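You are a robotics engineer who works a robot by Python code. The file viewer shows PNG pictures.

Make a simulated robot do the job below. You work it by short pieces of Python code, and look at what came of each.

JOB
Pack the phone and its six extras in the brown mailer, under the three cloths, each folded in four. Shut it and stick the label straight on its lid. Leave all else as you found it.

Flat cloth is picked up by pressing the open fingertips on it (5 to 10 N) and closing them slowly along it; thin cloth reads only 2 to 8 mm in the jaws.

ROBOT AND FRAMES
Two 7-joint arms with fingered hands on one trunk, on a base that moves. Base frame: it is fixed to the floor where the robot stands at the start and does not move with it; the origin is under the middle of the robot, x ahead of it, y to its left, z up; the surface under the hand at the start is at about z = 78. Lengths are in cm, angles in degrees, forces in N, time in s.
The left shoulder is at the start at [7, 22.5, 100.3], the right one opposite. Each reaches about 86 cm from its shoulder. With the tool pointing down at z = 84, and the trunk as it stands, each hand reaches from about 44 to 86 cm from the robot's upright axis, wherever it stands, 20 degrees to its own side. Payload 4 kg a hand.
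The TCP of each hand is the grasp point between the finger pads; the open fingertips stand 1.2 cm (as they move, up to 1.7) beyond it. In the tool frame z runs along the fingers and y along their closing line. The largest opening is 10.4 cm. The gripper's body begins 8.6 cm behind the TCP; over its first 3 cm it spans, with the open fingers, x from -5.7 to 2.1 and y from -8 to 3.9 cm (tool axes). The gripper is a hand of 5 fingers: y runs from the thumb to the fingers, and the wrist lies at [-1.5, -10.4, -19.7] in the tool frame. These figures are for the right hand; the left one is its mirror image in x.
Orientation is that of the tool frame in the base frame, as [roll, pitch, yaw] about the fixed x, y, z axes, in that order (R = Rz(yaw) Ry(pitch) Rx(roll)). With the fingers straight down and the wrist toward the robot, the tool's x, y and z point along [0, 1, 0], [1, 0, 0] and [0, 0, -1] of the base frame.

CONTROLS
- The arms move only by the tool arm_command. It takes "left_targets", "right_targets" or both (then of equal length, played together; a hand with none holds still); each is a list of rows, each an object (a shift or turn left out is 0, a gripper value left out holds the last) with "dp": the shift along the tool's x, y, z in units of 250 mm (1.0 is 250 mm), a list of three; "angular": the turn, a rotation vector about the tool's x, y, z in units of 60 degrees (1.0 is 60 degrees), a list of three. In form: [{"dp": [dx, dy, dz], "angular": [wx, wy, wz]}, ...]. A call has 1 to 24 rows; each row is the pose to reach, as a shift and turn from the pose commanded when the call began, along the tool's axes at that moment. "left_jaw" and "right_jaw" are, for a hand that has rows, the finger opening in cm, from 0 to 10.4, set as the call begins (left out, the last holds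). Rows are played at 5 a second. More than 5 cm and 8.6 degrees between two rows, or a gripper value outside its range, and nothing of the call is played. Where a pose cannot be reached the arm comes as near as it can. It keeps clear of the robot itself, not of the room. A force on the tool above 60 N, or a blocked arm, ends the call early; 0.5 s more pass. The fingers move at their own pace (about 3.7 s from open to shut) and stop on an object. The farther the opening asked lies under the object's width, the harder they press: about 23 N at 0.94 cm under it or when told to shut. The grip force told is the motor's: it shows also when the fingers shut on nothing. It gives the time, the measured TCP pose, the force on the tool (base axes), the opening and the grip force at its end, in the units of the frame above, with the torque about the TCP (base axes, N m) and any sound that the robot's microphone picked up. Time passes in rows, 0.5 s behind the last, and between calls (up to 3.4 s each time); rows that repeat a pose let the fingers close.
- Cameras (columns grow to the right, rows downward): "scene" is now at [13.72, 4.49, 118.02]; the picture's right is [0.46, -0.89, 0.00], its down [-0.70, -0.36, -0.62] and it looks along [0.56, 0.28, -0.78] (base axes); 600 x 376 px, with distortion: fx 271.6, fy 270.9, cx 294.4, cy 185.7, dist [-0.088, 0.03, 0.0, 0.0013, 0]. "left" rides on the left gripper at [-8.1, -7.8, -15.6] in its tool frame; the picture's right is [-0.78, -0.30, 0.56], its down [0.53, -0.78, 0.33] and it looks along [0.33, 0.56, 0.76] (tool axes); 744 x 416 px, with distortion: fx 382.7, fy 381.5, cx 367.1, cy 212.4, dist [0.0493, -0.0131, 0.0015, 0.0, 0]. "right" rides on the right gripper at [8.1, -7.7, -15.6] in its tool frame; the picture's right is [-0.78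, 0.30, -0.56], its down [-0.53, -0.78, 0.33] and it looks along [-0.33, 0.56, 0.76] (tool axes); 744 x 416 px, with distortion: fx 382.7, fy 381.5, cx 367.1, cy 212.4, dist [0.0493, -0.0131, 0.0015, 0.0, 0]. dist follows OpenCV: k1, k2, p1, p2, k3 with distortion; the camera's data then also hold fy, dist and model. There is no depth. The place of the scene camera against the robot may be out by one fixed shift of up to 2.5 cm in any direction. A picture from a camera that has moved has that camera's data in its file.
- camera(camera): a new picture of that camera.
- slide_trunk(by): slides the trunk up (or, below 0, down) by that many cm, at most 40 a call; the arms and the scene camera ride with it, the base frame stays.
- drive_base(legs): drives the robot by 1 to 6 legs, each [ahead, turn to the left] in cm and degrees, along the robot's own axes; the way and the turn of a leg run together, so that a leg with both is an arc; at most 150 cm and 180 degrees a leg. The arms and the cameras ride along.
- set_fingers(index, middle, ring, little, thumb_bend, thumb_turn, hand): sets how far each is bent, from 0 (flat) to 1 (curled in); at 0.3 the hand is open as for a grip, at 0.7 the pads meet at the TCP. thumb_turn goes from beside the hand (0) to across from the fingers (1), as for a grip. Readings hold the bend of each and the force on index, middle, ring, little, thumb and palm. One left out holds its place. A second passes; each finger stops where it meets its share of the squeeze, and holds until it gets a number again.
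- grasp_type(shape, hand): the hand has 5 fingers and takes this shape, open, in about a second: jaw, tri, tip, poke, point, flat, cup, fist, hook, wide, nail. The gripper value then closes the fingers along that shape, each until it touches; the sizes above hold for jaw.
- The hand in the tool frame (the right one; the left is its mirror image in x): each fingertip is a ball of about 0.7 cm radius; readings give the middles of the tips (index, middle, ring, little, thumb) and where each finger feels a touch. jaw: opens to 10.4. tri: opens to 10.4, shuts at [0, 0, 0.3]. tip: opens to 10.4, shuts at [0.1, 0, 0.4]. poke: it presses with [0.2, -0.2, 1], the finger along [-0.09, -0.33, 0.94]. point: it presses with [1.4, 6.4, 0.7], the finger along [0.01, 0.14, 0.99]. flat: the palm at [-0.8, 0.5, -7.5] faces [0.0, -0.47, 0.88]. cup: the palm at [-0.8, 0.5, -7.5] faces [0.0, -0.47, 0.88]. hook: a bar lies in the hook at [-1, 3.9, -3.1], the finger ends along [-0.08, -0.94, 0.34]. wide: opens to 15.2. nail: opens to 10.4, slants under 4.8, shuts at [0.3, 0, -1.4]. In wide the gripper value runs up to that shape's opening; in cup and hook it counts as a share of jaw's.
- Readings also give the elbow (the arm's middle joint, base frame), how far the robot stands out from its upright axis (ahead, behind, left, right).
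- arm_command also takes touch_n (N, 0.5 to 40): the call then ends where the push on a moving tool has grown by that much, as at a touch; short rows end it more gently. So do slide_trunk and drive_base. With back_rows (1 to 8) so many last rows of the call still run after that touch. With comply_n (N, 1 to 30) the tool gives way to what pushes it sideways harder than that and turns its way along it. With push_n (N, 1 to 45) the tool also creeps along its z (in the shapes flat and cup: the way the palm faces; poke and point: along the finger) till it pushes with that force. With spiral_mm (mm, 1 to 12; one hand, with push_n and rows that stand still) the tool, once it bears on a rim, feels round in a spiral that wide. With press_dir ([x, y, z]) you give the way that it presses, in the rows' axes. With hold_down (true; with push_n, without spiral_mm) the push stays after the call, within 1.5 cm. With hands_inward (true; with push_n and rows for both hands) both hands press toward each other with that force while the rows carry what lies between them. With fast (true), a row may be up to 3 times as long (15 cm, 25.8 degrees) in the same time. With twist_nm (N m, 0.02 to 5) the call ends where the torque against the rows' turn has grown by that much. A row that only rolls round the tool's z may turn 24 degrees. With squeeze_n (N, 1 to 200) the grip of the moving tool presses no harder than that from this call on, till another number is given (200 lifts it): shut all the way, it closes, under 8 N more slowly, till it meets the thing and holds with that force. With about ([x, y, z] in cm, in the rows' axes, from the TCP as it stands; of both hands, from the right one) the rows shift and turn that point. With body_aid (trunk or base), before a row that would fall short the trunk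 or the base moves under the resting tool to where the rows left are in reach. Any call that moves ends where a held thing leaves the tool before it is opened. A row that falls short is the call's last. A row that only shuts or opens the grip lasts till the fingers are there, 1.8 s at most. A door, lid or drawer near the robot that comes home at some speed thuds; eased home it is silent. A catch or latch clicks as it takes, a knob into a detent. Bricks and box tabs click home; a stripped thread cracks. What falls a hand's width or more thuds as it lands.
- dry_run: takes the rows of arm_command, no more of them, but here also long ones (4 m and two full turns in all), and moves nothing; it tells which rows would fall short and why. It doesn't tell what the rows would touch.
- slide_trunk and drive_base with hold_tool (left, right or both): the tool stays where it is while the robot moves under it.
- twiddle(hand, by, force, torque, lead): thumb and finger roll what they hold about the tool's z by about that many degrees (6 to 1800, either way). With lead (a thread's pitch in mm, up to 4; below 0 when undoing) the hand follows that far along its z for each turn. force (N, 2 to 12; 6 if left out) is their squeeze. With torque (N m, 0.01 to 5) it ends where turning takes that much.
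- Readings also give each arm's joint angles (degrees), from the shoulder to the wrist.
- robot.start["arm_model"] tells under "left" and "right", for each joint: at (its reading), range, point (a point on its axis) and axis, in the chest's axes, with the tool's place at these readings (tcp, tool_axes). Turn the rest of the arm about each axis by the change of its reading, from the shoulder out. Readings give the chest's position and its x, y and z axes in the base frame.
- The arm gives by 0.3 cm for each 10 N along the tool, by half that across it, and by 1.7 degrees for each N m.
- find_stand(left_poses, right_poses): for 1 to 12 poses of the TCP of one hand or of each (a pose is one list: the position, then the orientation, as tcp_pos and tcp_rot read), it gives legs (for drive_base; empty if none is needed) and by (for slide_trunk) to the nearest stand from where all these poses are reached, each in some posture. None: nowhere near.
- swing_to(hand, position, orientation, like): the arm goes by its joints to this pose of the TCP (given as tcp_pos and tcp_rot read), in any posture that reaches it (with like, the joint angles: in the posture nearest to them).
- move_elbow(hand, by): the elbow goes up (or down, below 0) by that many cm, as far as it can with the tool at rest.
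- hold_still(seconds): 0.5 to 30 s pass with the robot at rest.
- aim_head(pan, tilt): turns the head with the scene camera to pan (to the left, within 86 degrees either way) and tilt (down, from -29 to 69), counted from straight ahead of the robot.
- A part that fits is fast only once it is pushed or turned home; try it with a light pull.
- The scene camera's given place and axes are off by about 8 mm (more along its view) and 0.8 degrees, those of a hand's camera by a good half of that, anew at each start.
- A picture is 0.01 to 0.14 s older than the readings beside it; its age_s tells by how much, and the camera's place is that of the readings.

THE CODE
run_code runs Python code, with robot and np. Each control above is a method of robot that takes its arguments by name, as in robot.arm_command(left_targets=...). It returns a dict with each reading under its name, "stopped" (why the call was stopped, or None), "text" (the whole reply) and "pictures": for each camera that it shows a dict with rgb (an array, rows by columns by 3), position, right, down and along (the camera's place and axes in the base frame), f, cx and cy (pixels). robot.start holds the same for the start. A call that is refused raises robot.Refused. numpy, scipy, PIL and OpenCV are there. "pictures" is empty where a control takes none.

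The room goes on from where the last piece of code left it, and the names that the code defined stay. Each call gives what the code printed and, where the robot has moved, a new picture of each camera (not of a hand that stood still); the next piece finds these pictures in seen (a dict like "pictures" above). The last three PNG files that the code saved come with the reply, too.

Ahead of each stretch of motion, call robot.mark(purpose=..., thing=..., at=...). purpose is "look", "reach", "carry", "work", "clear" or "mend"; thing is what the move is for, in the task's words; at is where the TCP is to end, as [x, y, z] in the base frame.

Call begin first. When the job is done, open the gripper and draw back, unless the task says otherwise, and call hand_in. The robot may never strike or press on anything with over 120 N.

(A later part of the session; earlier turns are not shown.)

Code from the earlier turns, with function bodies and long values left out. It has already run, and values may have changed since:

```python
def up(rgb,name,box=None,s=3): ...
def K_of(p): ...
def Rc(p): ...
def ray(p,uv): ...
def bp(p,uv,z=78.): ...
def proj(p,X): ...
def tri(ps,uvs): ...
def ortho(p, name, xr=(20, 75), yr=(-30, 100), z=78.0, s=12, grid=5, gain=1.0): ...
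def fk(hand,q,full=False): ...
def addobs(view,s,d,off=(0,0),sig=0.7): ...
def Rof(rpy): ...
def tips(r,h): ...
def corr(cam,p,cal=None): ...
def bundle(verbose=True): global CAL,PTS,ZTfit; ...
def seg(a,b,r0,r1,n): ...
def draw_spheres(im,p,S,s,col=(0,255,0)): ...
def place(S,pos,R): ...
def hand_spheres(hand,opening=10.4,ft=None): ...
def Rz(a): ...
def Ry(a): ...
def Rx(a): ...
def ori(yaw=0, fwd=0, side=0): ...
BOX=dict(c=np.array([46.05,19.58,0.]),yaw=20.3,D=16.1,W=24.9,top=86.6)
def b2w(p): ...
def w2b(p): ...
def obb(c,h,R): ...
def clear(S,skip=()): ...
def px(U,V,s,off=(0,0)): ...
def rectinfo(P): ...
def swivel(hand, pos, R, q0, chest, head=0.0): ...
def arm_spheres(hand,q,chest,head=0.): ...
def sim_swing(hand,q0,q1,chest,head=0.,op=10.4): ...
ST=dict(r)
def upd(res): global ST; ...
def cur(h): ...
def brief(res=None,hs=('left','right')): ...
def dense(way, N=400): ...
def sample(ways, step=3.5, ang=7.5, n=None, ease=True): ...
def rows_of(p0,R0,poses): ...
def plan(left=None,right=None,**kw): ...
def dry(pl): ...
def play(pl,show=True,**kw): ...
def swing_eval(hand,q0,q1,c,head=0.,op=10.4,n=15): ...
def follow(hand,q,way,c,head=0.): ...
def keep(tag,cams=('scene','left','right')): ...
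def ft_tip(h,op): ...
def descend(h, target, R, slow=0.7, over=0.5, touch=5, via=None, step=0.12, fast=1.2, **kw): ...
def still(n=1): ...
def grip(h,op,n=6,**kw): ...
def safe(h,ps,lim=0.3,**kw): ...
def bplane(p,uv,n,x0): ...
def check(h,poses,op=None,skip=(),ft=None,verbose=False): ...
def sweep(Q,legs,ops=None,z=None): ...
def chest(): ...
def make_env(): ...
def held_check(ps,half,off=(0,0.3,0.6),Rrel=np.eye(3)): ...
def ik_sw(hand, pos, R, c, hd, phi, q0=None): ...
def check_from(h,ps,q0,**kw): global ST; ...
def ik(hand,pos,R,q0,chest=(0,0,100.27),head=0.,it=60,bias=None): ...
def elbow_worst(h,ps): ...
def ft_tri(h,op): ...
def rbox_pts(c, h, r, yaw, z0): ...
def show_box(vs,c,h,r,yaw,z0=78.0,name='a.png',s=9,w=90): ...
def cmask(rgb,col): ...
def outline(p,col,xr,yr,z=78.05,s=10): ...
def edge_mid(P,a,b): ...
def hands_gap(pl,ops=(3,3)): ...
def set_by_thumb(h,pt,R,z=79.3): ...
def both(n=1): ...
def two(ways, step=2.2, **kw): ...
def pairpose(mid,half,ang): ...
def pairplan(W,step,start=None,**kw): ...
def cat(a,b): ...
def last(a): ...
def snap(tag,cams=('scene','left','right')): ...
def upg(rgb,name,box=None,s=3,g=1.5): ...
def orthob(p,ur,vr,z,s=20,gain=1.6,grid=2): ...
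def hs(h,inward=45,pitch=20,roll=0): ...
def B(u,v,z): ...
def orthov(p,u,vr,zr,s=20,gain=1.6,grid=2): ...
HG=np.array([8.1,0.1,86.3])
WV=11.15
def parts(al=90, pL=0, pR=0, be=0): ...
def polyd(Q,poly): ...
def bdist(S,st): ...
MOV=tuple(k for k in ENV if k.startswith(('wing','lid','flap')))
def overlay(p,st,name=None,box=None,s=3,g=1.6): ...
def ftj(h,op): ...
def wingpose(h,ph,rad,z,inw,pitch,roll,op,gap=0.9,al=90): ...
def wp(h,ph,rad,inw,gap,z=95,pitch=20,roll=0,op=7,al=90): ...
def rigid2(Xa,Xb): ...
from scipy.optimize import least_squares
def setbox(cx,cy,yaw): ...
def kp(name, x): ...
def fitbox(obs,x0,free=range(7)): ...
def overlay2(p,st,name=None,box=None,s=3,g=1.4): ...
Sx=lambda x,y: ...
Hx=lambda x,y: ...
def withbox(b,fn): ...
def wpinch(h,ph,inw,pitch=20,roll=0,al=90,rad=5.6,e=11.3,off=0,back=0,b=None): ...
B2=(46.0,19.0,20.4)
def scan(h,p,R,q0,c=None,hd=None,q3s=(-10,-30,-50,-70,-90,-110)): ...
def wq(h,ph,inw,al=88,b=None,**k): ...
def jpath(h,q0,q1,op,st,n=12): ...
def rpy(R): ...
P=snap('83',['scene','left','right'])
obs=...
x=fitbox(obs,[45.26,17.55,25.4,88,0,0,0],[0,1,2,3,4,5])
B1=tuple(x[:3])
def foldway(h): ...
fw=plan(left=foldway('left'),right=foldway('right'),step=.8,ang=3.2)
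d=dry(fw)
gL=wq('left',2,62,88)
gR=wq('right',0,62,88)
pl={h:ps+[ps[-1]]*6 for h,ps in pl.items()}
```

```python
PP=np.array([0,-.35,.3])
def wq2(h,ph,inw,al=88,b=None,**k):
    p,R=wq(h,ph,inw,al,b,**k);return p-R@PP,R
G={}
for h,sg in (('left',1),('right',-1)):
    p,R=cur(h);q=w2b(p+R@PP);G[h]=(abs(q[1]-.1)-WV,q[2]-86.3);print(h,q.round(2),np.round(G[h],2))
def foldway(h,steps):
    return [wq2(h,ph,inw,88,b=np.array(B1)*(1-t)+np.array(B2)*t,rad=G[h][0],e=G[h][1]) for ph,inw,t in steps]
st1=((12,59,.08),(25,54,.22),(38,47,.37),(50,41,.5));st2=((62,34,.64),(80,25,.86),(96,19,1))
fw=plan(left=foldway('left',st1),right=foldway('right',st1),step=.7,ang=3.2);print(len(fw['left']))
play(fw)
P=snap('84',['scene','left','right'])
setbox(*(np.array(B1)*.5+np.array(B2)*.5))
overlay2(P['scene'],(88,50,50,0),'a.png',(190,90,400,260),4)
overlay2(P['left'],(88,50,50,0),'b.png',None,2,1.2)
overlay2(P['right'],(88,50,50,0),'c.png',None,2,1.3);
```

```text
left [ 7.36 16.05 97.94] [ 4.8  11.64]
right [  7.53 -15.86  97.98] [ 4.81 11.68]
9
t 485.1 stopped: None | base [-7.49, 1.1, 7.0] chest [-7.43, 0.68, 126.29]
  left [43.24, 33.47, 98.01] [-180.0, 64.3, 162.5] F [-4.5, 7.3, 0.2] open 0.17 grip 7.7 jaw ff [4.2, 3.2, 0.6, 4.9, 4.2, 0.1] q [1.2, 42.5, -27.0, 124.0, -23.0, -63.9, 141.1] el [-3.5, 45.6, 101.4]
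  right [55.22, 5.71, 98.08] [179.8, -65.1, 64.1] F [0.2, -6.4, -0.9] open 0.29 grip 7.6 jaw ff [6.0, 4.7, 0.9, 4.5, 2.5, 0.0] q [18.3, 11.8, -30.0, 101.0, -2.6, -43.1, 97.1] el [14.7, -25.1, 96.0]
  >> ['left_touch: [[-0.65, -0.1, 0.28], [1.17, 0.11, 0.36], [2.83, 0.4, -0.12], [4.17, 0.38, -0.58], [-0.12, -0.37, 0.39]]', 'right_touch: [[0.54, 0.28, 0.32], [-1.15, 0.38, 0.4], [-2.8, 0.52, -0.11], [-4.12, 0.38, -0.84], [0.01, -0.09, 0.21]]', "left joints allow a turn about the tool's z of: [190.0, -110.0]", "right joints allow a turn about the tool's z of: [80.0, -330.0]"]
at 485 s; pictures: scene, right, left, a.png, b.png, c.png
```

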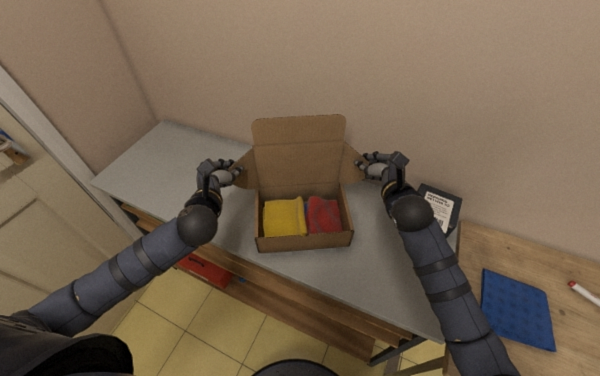

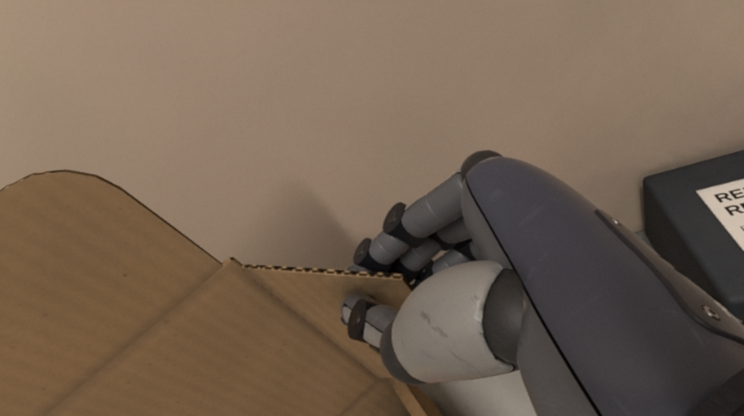

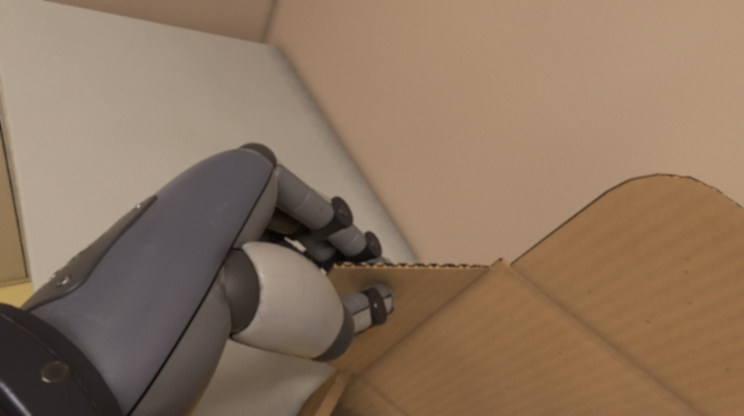

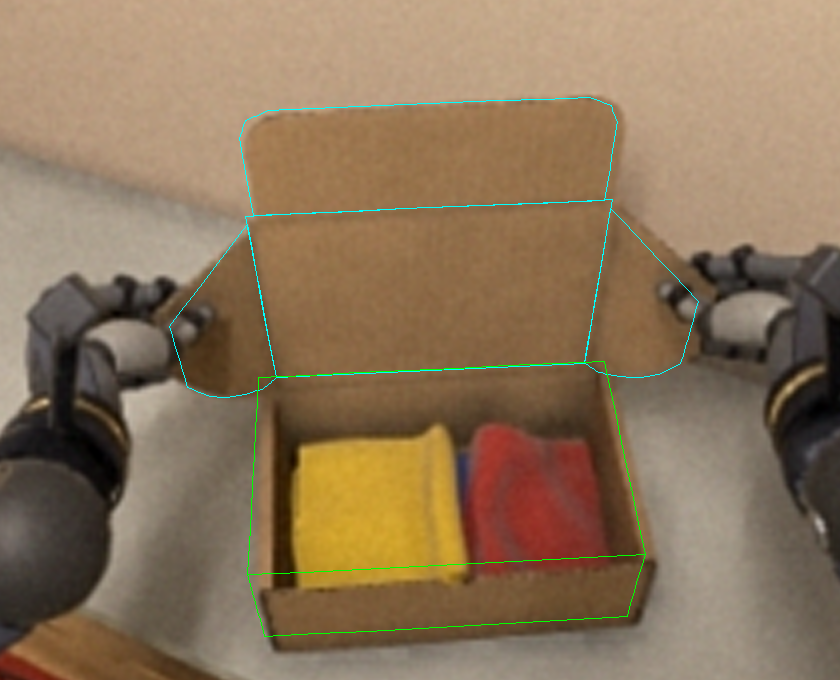

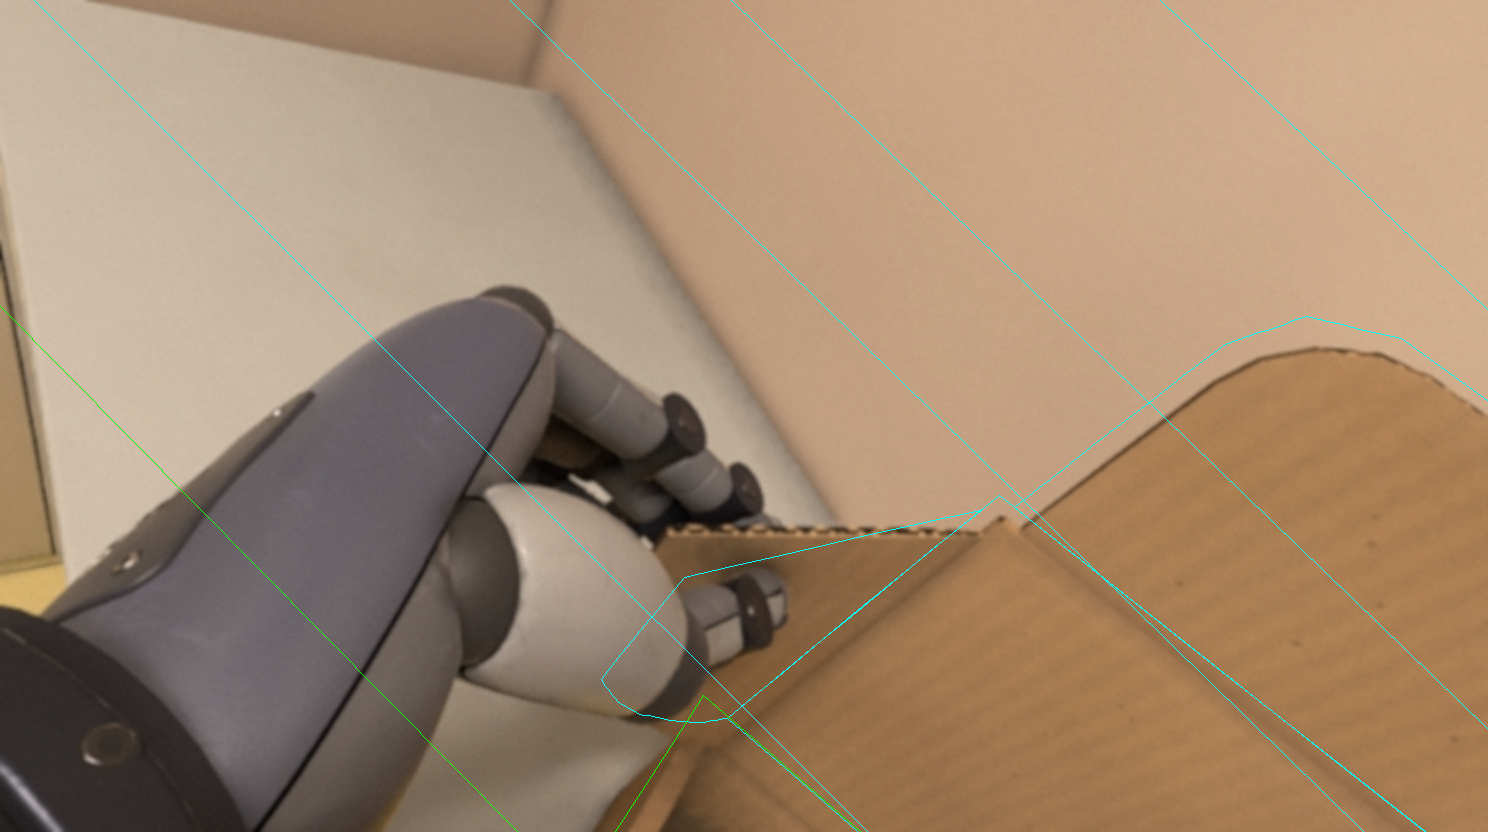

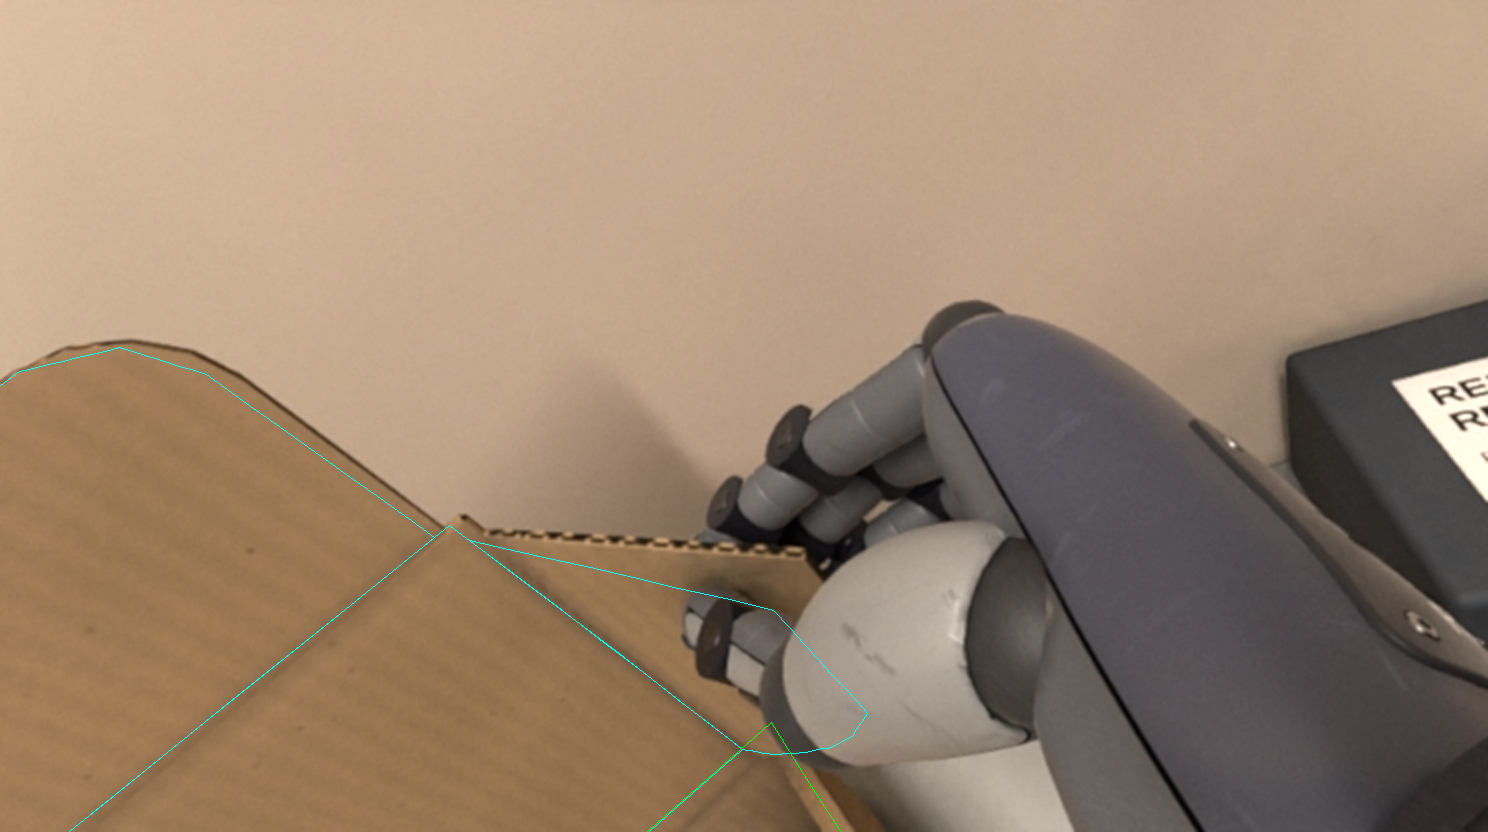

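```python
obs=[(P['left'],('lid',11.15,15.9),Hx(1002,518)),(P['left'],('wL',7.4,12.6),Hx(666,530)),(P['right'],('lid',-11.15,15.9),Hx(463,516)),(P['right'],('wR',7.4,12.6),Hx(805,552)),
(P['scene'],(-8.1,12.5,78),Sx(274,650)),(P['scene'],(-8.1,-12.5,78),Sx(638,622)),(P['scene'],(-8.1,-12.5,86.4),Sx(656,559)),(P['scene'],(-8.1,12.5,86.4),Sx(259,590)),(P['left'],(8.1,12.5,86.4),Hx(672,738)),(P['right'],(8.1,-12.5,86.4),Hx(775,735))]
x=fitbox(obs,[45.26,17.55,25.4,88,40,40,0],[0,1,2,3,4,5])
def local(h,x,pp=PP):
    old=(BOX['c'][0],BOX['c'][1],BOX['yaw']);setbox(*x[:3])
    p,R=cur(h);c,e1,e2,_=parts(*x[3:])['wL' if h=='left' else 'wR'];q=w2b(p+R@pp)-c;sg=1 if h=='left' else -1
    setbox(*old);return np.array([q@e1,q@e2,q@np.cross(e1,e2)*sg])
for h in ('left','right'): print(h,local(h,x).round(2),ST[h+'_fingertips'],ST[h+'_torque'] if h+'_torque' in ST else '')
print([k for k in ST if 'torque' in k])
```

```text
fit [44.68 17.04 24.98 90.82 32.67 41.96  0.  ] res [[0.7, 1.8], [-0.2, 0.0], [-1.5, 1.7], [-4.4, -0.2], [0.4, 1.7], [0.6, 1.3], [1.0, 1.5], [0.1, 1.7], [8.3, -2.0], [6.9, -0.5]]
left [ 4.65 11.54 -0.19] [[-0.69, 0.27, 0.33], [1.07, 0.62, 0.39], [2.82, 0.85, 0.0], [4.39, 0.03, -1.26], [0.04, -0.96, 0.19]] [0.22, -0.34, -0.07]
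right [ 4.75 11.6  -0.45] [[0.6, 0.74, 0.49], [-1.13, 0.76, 0.38], [-2.78, 1.05, 0.06], [-4.27, 0.1, -1.44], [-0.01, -0.67, 0.21]] [0.26, -0.54, -0.5]
['left_torque', 'right_torque']
at 485 s; pictures: none, as the robot has not moved
```

```python
B1=tuple(x[:3]);B2=(45.75,17.5,24.0)
G={'left':(4.7,11.6),'right':(4.7,11.6)}
def foldway(h,steps):
    return [wq2(h,ph,inw,89,b=np.array(B1)*(1-t)+np.array(B2)*t,rad=G[h][0],e=G[h][1]) for ph,inw,t in steps]
st2=((62,35,.6),(80,26,.85),(99,19,1))
fw=plan(left=foldway('left',st2),right=foldway('right',st2),step=.6,ang=3.0);print(len(fw['left']))
for h in fw: print([w2b(p).round(1).tolist() for p,R in [cur(h)]+fw[h][::2]])
d=dry(fw);assert 'every row is in reach' in d['text']
play(fw)
P=snap('85',['scene','left','right'])
setbox(*B2)
overlay2(P['scene'],(89,92,92,0),'a.png',(190,90,400,260),4)
overlay2(P['left'],(89,92,92,0),'b.png',None,2,1.2)
overlay2(P['right'],(89,92,92,0),'c.png',None,2,1.3);
```

```text
11
[[3.9, 15.1, 98.0], [3.7, 14.9, 98.0], [3.2, 14.0, 98.0], [2.8, 13.0, 97.9], [2.7, 12.2, 97.9], [2.8, 11.1, 97.9], [2.9, 10.4, 97.9]]
[[4.0, -15.1, 98.1], [3.8, -14.9, 98.0], [3.4, -14.1, 98.0], [3.2, -13.5, 97.9], [3.1, -12.8, 97.9], [3.1, -11.9, 97.9], [3.2, -11.3, 97.9]]
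dry: every row is in reach
left fingertips at the last pose, as now bent (base frame): [[44.9, 28.8, 98.5], [44.2, 29.1, 96.8], [43.1, 29.3, 95.4], [41.3, 28.3, 94.5], [44.6, 27.5, 97.9]]
right fingertips at the last pose, as now bent (base frame): [[53.7, 9.4, 98.3], [53.2, 8.8, 96.7], [52.7, 7.9, 95.4], [50.6, 7.3, 94.6], [52.4, 10.1, 97.8]]
t 487.8 stopped: None | base [-7.49, 1.1, 7.0] chest [-7.49, 0.73, 126.26]
  left [44.14, 28.9, 98.07] [-179.8, 65.6, -174.3] F [-2.2, 7.9, 1.4] open 0.14 grip 8.0 jaw ff [11.6, 4.2, 0.0, 0.0, 7.9, 0.0] q [9.1, 17.4, -35.5, 115.8, -47.8, -89.1, 141.3] el [2.4, 33.4, 95.1]
  right [52.8, 9.1, 98.03] [-179.5, -65.2, 42.4] F [0.9, -4.6, -2.0] open 0.26 grip 8.2 jaw ff [9.4, 1.2, 0.0, 0.0, 5.3, 0.0] q [20.7, 4.3, -45.5, 99.5, -37.1, -66.0, 130.1] el [15.3, -20.3, 95.9]
  >> ['left_touch: [[-0.58, 0.43, 0.59], [0.92, 0.23, 0.89], -, -, [0.16, -1.27, -2.05]]', 'right_touch: [[0.6, 0.28, 0.48], [-1.01, 0.04, 0.48], -, -, [0.0, -1.21, -2.21]]', "left joints allow a turn about the tool's z of: [180.0, -70.0]", "right joints allow a turn about the tool's z of: [30.0, -230.0]"]
at 488 s; pictures: scene, right, left, a.png, b.png, c.png
```

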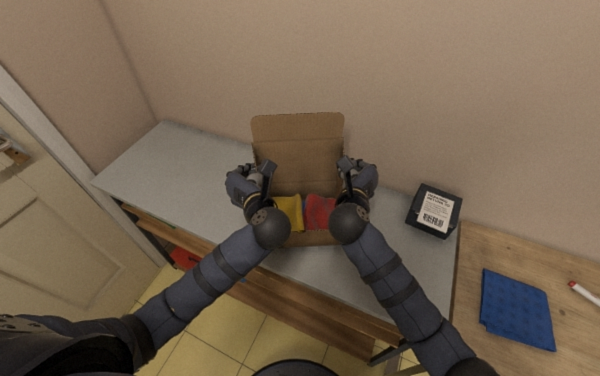

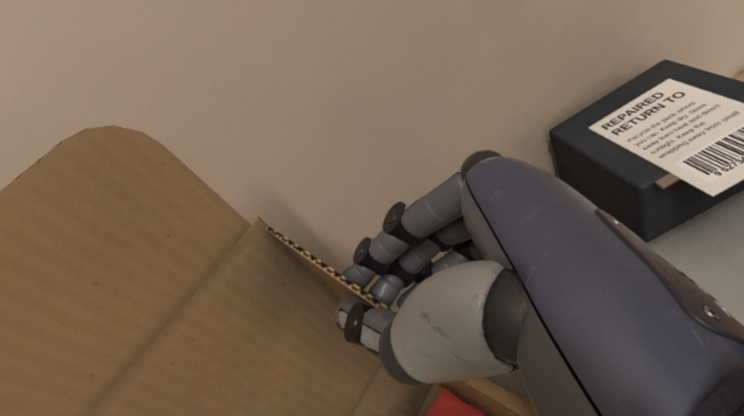

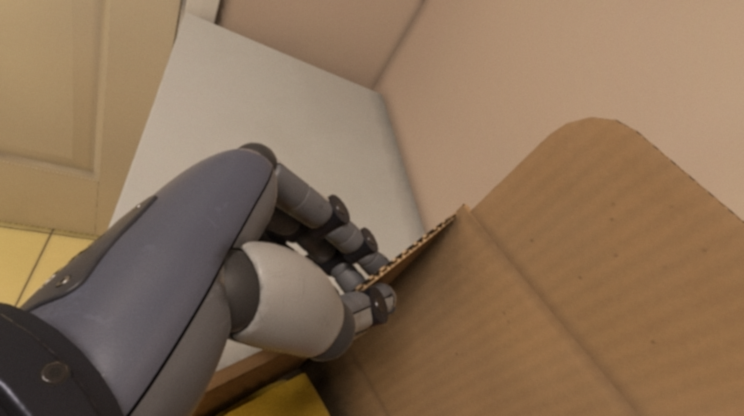

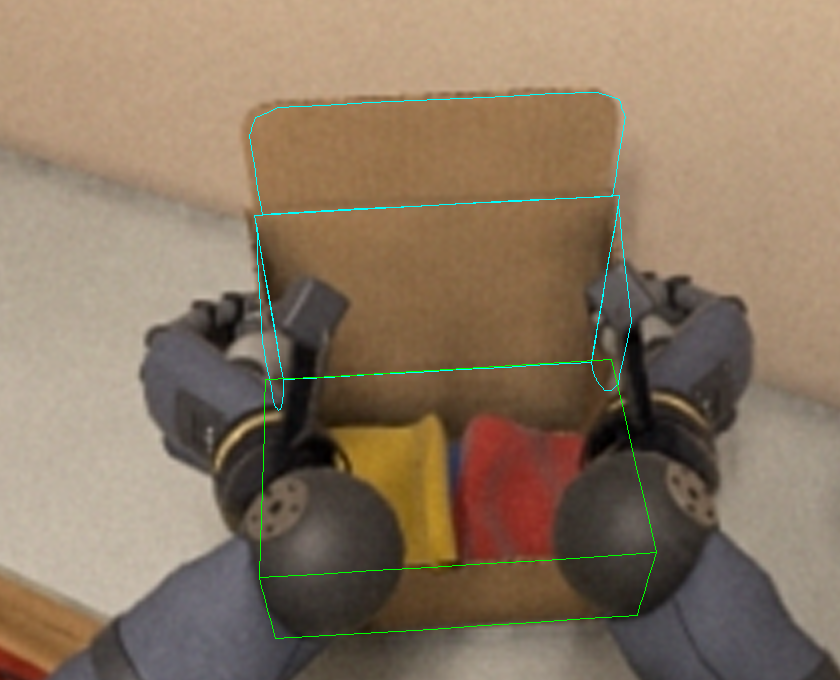

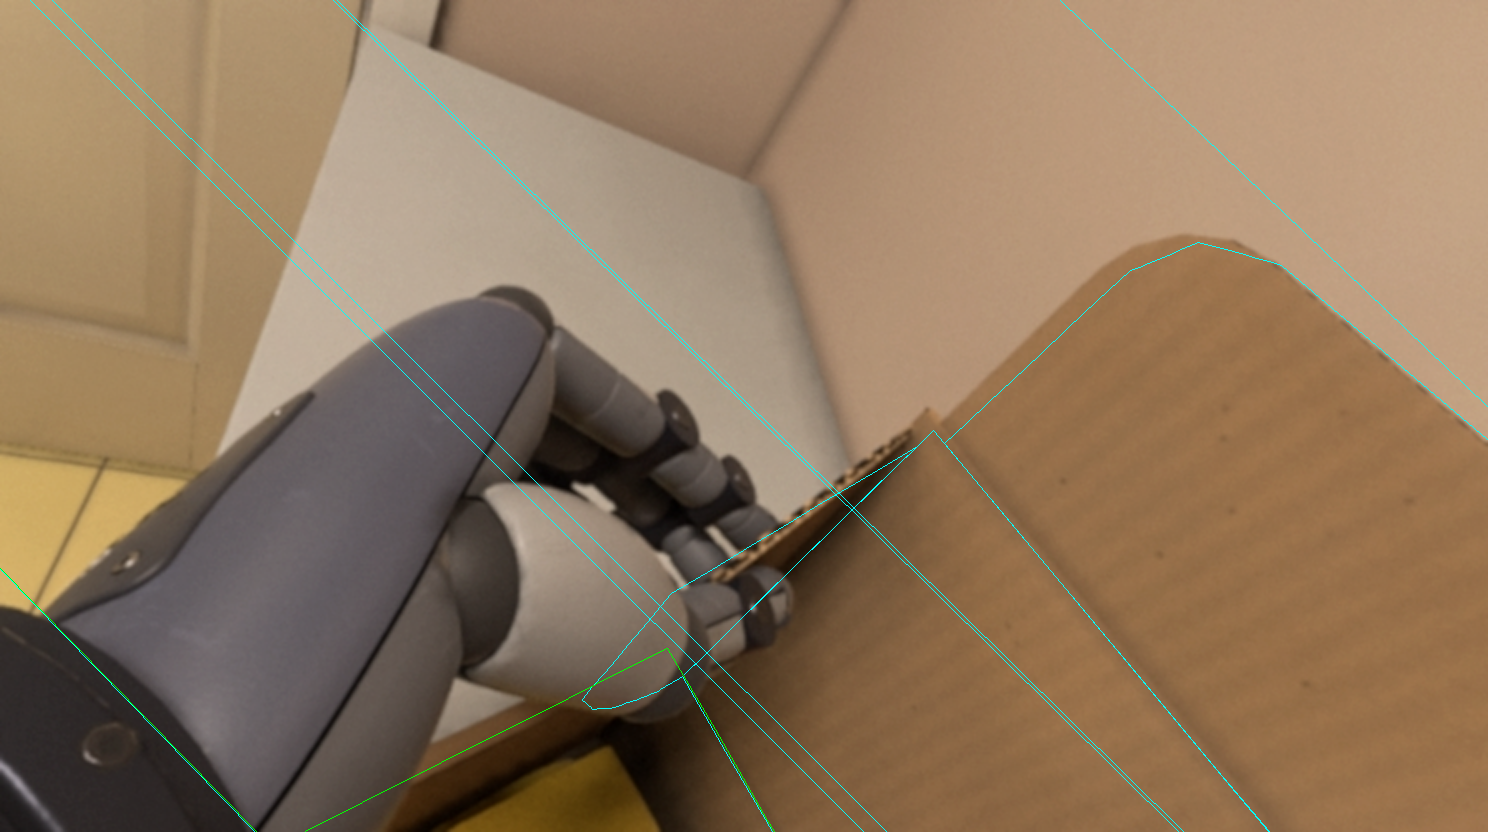

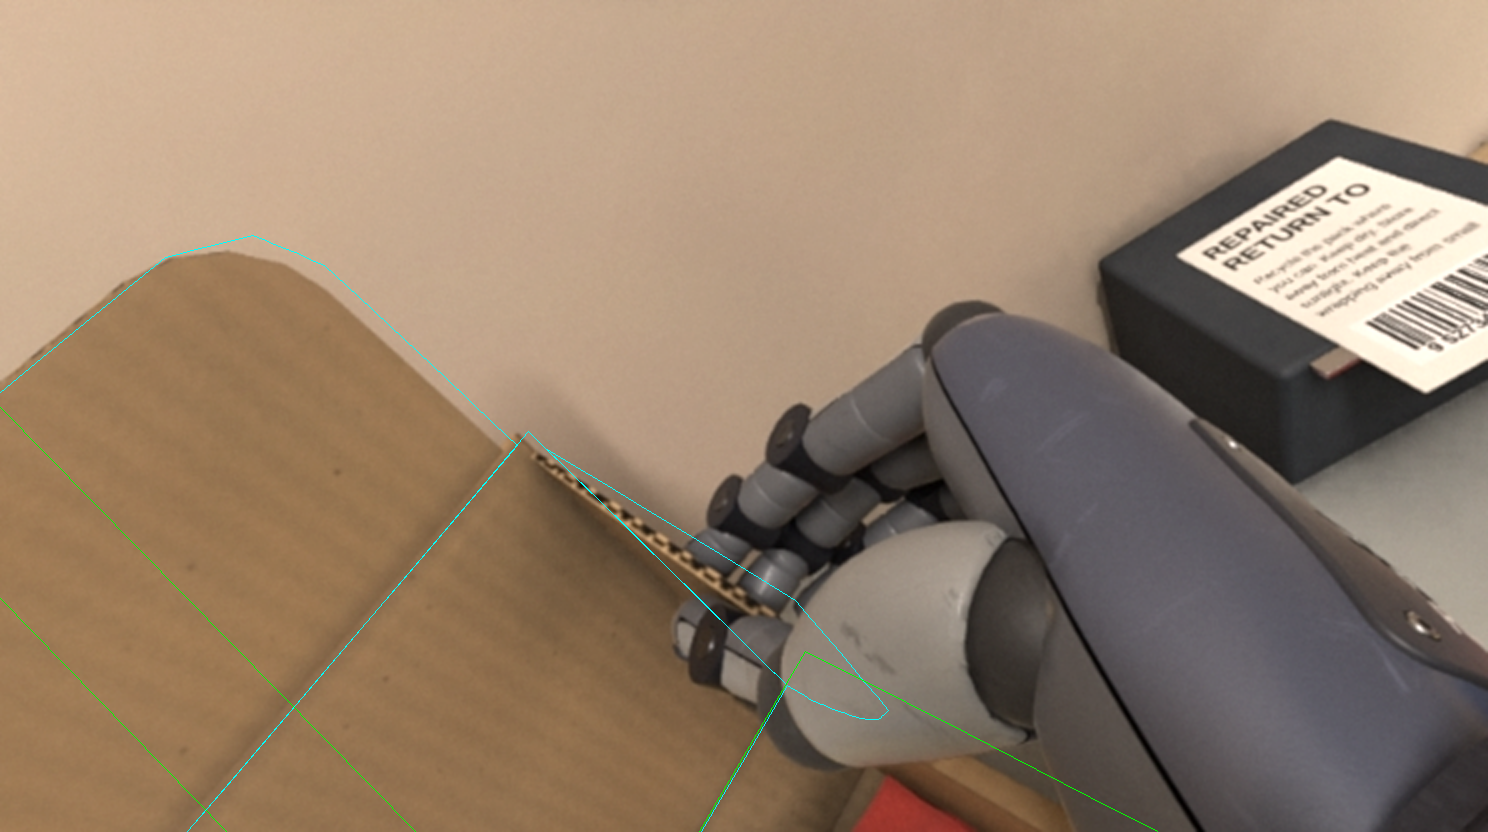

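```python
def fitbox(obs,x0,free=range(7),lines=()):
    free=list(free);x0=np.array(x0,float)
    def res(y):
        x=x0.copy();x[free]=y;r=[]
        for p,name,uv in obs: r+=list(np.ravel(proj(p,kp(name,x)[None]))-uv)
        for p,n1,n2,uv in lines:
            a,b=kp(n1,x),kp(n2,x);Q=proj(p,np.linspace(a,b,30));i=min(np.linalg.norm(Q-uv,axis=1).argmin(),28);d=Q[i+1]-Q[i];d/=np.linalg.norm(d)
            r+=[d[0]*(uv-Q[i])[1]-d[1]*(uv-Q[i])[0],0]
        return np.array(r)
    s=least_squares(res,x0[free],loss='soft_l1',f_scale=2);x=x0.copy();x[free]=s.x
    print('fit',x.round(2),'res',res(s.x).reshape(-1,2).round(1).tolist());return x
obs=[(P['left'],('lid',11.15,15.9),Hx(927,408)),(P['right'],('lid',-11.15,15.9),Hx(518,435))]
lines=[(P['left'],('wL',0,15.2),('wL',7.4,12.6),Hx(722,577)),(P['right'],('wR',0,15.2),('wR',7.4,12.6),Hx(775,613)),
(P['scene'],(-8.1,12.5,86.4),(-8.1,-12.5,86.4),Sx(500,560)),(P['scene'],(-8.1,12.5,86.4),(-8.1,-12.5,86.4),Sx(415,565)),
(P['scene'],(-8.1,12.5,78),(-8.1,-12.5,78),Sx(400,626)),(P['scene'],(-8.1,12.5,78),(-8.1,-12.5,78),Sx(570,618)),
(P['left'],(0,12.5,86.4),(8.1,12.5,86.4),Hx(440,738))]
x=fitbox(obs,[*B2,89,95,95,0],[0,1,2,3,4,5],lines)
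for h in ('left','right'): print(h,local(h,x).round(2))
setbox(*x[:3]);X85=x.copy()
overlay2(P['scene'],x[3:],'a.png',(190,90,400,260),4)
overlay2(P['left'],x[3:],'b.png',(150,100,600,416),3,1.4)
overlay2(P['right'],x[3:],'c.png',(200,100,650,416),3,1.5);
```

```text
fit [45.69 18.18 22.92 88.72 99.41 90.69  0.  ] res [[0.7, 2.7], [-0.6, 5.8], [-0.0, 0.0], [-0.0, 0.0], [-0.0, 0.0], [0.2, 0.0], [-0.2, 0.0], [-0.1, 0.0], [-0.4, 0.0]]
left [ 5.06 11.76 -0.36]
right [ 4.7  11.71 -0.29]
at 488 s; pictures: a.png, b.png, c.png
```

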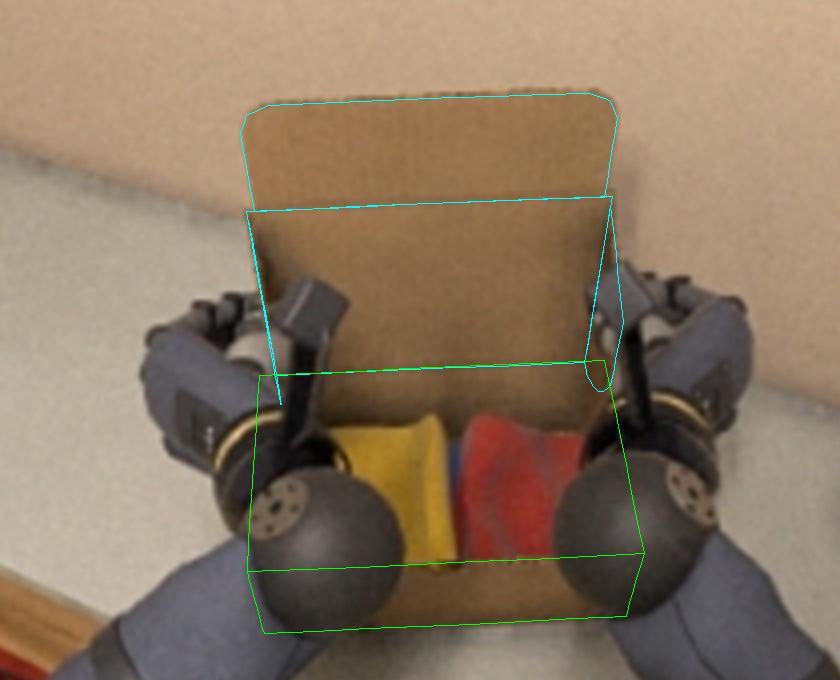

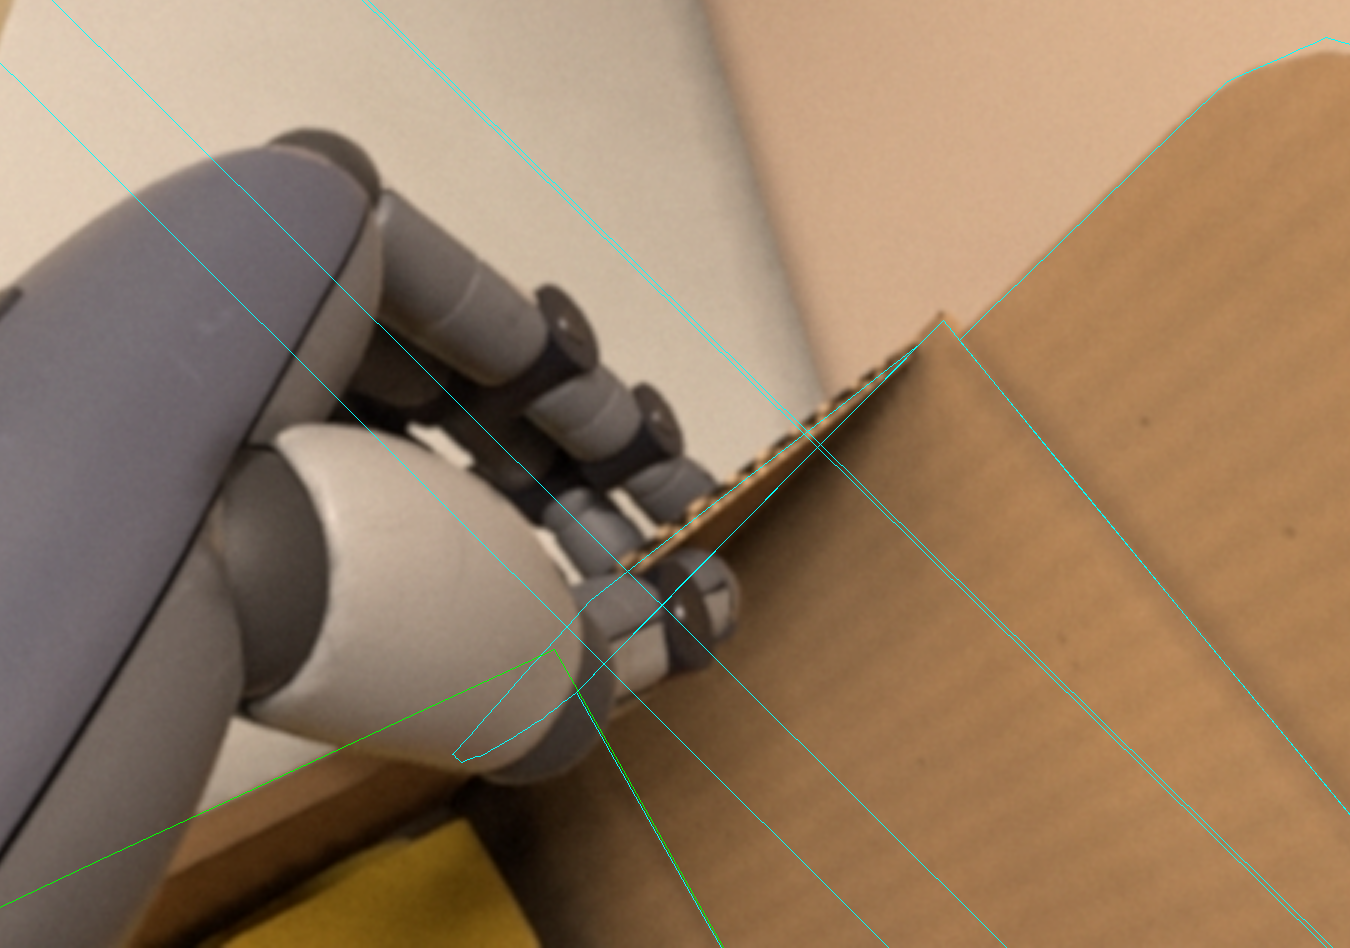

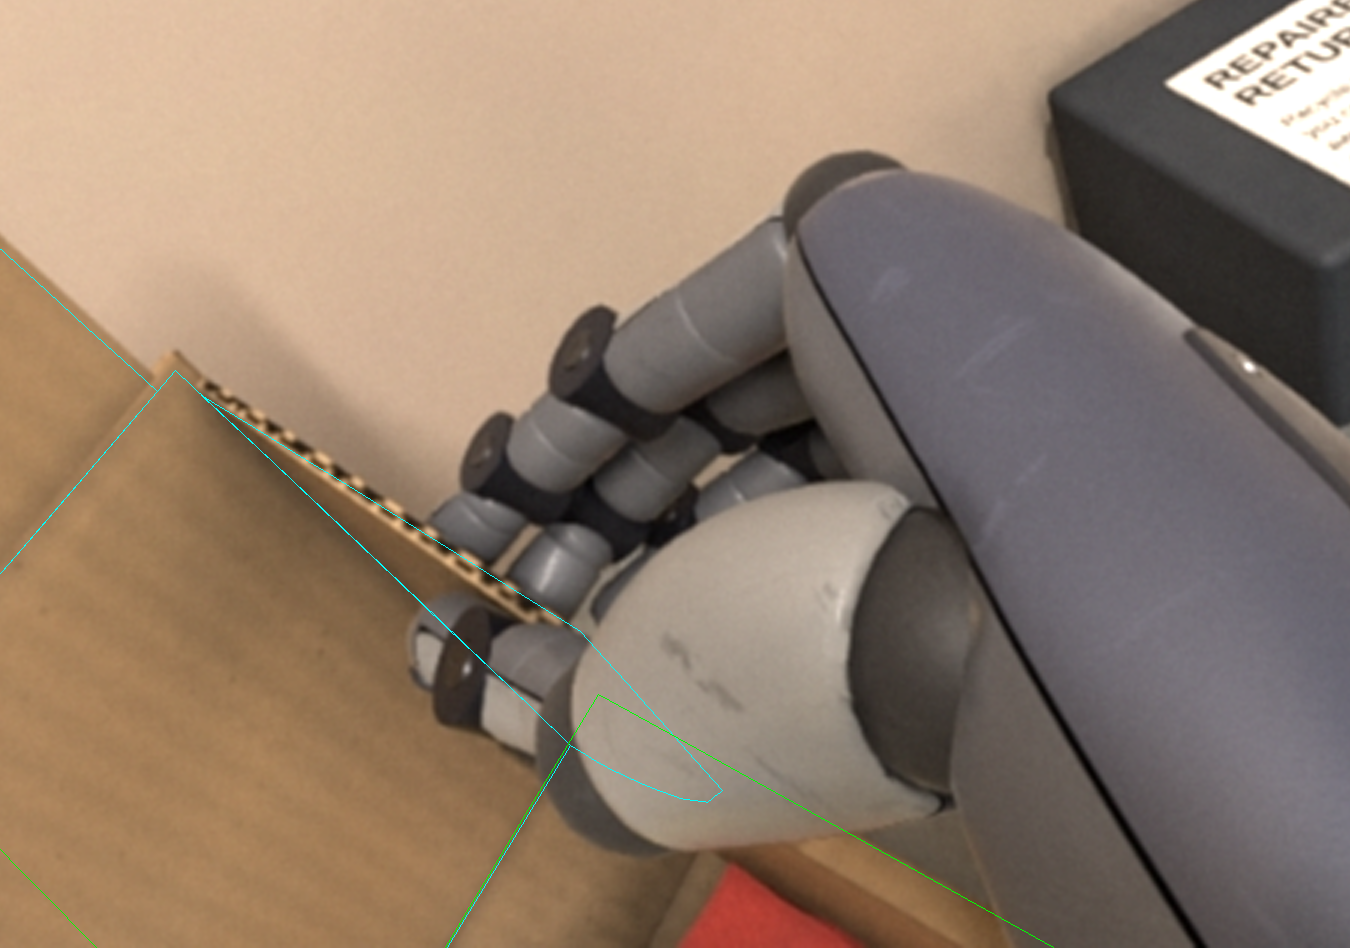

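```python
def lidrot(h,al0,al,pose,dv=0,pitch=None,inw=None,pp=np.array([0,-.2,.45])):
    p,R=pose;q=w2b(p+R@pp)-HG;d=np.radians(al0-al)
    q2=np.array([q[0]*np.cos(d)-q[2]*np.sin(d),q[1]+dv,q[0]*np.sin(d)+q[2]*np.cos(d)])+HG
    R2=R if pitch is None else hs(h,inw,pitch,0)
    return b2w(q2)-R2@pp,R2
T0={h:cur(h) for h in ('left','right')};DV={'left':0.05,'right':0.3}
def tipway(als): return {h:[lidrot(h,89,a,T0[h],DV[h]) for a in als] for h in T0}
w=tipway([86,80,74,68,62,56,50,47])
for h in w:
    print([w2b(p).round(1).tolist() for p,R in w[h]])
    ft=np.array(ST[h+'_fingertips'])
    for a,(p,R) in list(zip([86,80,74,68,62,56,50,47],w[h]))[-3:]:
        S=place(hand_spheres(h,.3,ft),p,R);print(a,clear(S,MOV),bdist(S,(a,95,95,0)))
d=dry(plan(**w,step=1));assert 'every row is in reach' in d['text']
w=tipway([86,80,74,68])
robot.mark(purpose='work',thing="tip the mailer's lid with its wings inside the walls",at=tipway([48])['right'][0][0].round(1).tolist())
play(plan(**w,step=.6),left_jaw=0,right_jaw=0,squeeze_n=5)
P=snap('86',['scene','left','right'])
overlay2(P['scene'],(68,97,95,0),'a.png',(190,90,400,260),4)
overlay2(P['left'],(68,97,95,0),'b.png',None,2,1.4)
overlay2(P['right'],(68,97,95,0),'c.png',None,2,1.5);
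```

```text
[[2.1, 10.5, 97.8], [1.0, 10.5, 97.1], [-0.1, 10.5, 96.4], [-1.1, 10.5, 95.5], [-2.0, 10.5, 94.5], [-2.8, 10.5, 93.5], [-3.4, 10.5, 92.3], [-3.7, 10.5, 91.7]]
56 (3.02, 'sideL', 47) {'lid': (3.38, 23), 'wL': (-0.69, 23), 'wR': (18.44, 51), 'flap': (4.77, 21)}
50 (1.88, 'sideL', 47) {'lid': (3.37, 23), 'wL': (-0.69, 23), 'wR': (18.49, 51), 'flap': (4.65, 21)}
47 (1.29, 'sideL', 47) {'lid': (3.37, 23), 'wL': (-0.69, 23), 'wR': (18.51, 51), 'flap': (4.59, 21)}
[[2.4, -10.8, 97.8], [1.3, -10.8, 97.1], [0.2, -10.8, 96.4], [-0.8, -10.8, 95.6], [-1.7, -10.8, 94.6], [-2.5, -10.8, 93.6], [-3.2, -10.8, 92.5], [-3.5, -10.8, 91.9]]
56 (3.21, 'sideR', 47) {'lid': (2.94, 23), 'wL': (19.08, 51), 'wR': (-0.28, 23), 'flap': (4.62, 22)}
50 (2.1, 'sideR', 47) {'lid': (2.94, 23), 'wL': (19.13, 51), 'wR': (-0.28, 23), 'flap': (4.54, 21)}
47 (1.52, 'sideR', 47) {'lid': (2.94, 23), 'wL': (19.16, 51), 'wR': (-0.28, 23), 'flap': (4.5, 21)}
dry: every row is in reach
left fingertips at the last pose, as now bent (base frame): [[38.9, 26.8, 91.9], [38.2, 26.6, 90.4], [37.1, 26.6, 89.1], [35.4, 26.0, 88.3], [38.7, 25.1, 91.6]]
right fingertips at the last pose, as now bent (base frame): [[47.6, 7.0, 92.1], [46.9, 6.6, 90.6], [46.4, 5.6, 89.3], [44.8, 4.9, 88.4], [46.3, 8.0, 91.7]]
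t 490.0 stopped: None | base [-7.49, 1.1, 7.0] chest [-7.51, 0.68, 126.28]
  left [40.6, 27.26, 95.62] [-179.3, 65.9, -174.3] F [-0.2, 1.9, 4.8] open 0.17 grip 5.4 jaw ff [6.7, 0.1, 0.0, 0.0, 3.3, 0.1] q [2.6, 17.8, -38.2, 117.8, -52.8, -88.5, 145.5] el [-1.2, 33.1, 94.6]
  right [49.19, 7.85, 95.67] [-179.8, -65.5, 42.7] F [-0.7, -3.2, -0.1] open 0.22 grip 5.1 jaw ff [5.8, 0.6, 0.0, 0.0, 2.5, 0.0] q [14.7, 7.3, -47.6, 103.8, -41.3, -65.6, 133.5] el [12.2, -22.4, 94.8]
  >> ['left_touch: [[-0.68, 0.24, 0.72], -, -, -, [0.12, -0.86, -0.85]]', 'right_touch: [[0.65, 0.38, 0.53], [-0.99, 0.02, 0.63], -, -, [-0.2, -1.14, -1.85]]', "left joints allow a turn about the tool's z of: [170.0, -70.0]", "right joints allow a turn about the tool's z of: [40.0, -230.0]"]
at 490 s; pictures: scene, right, left, a.png, b.png, c.png
```

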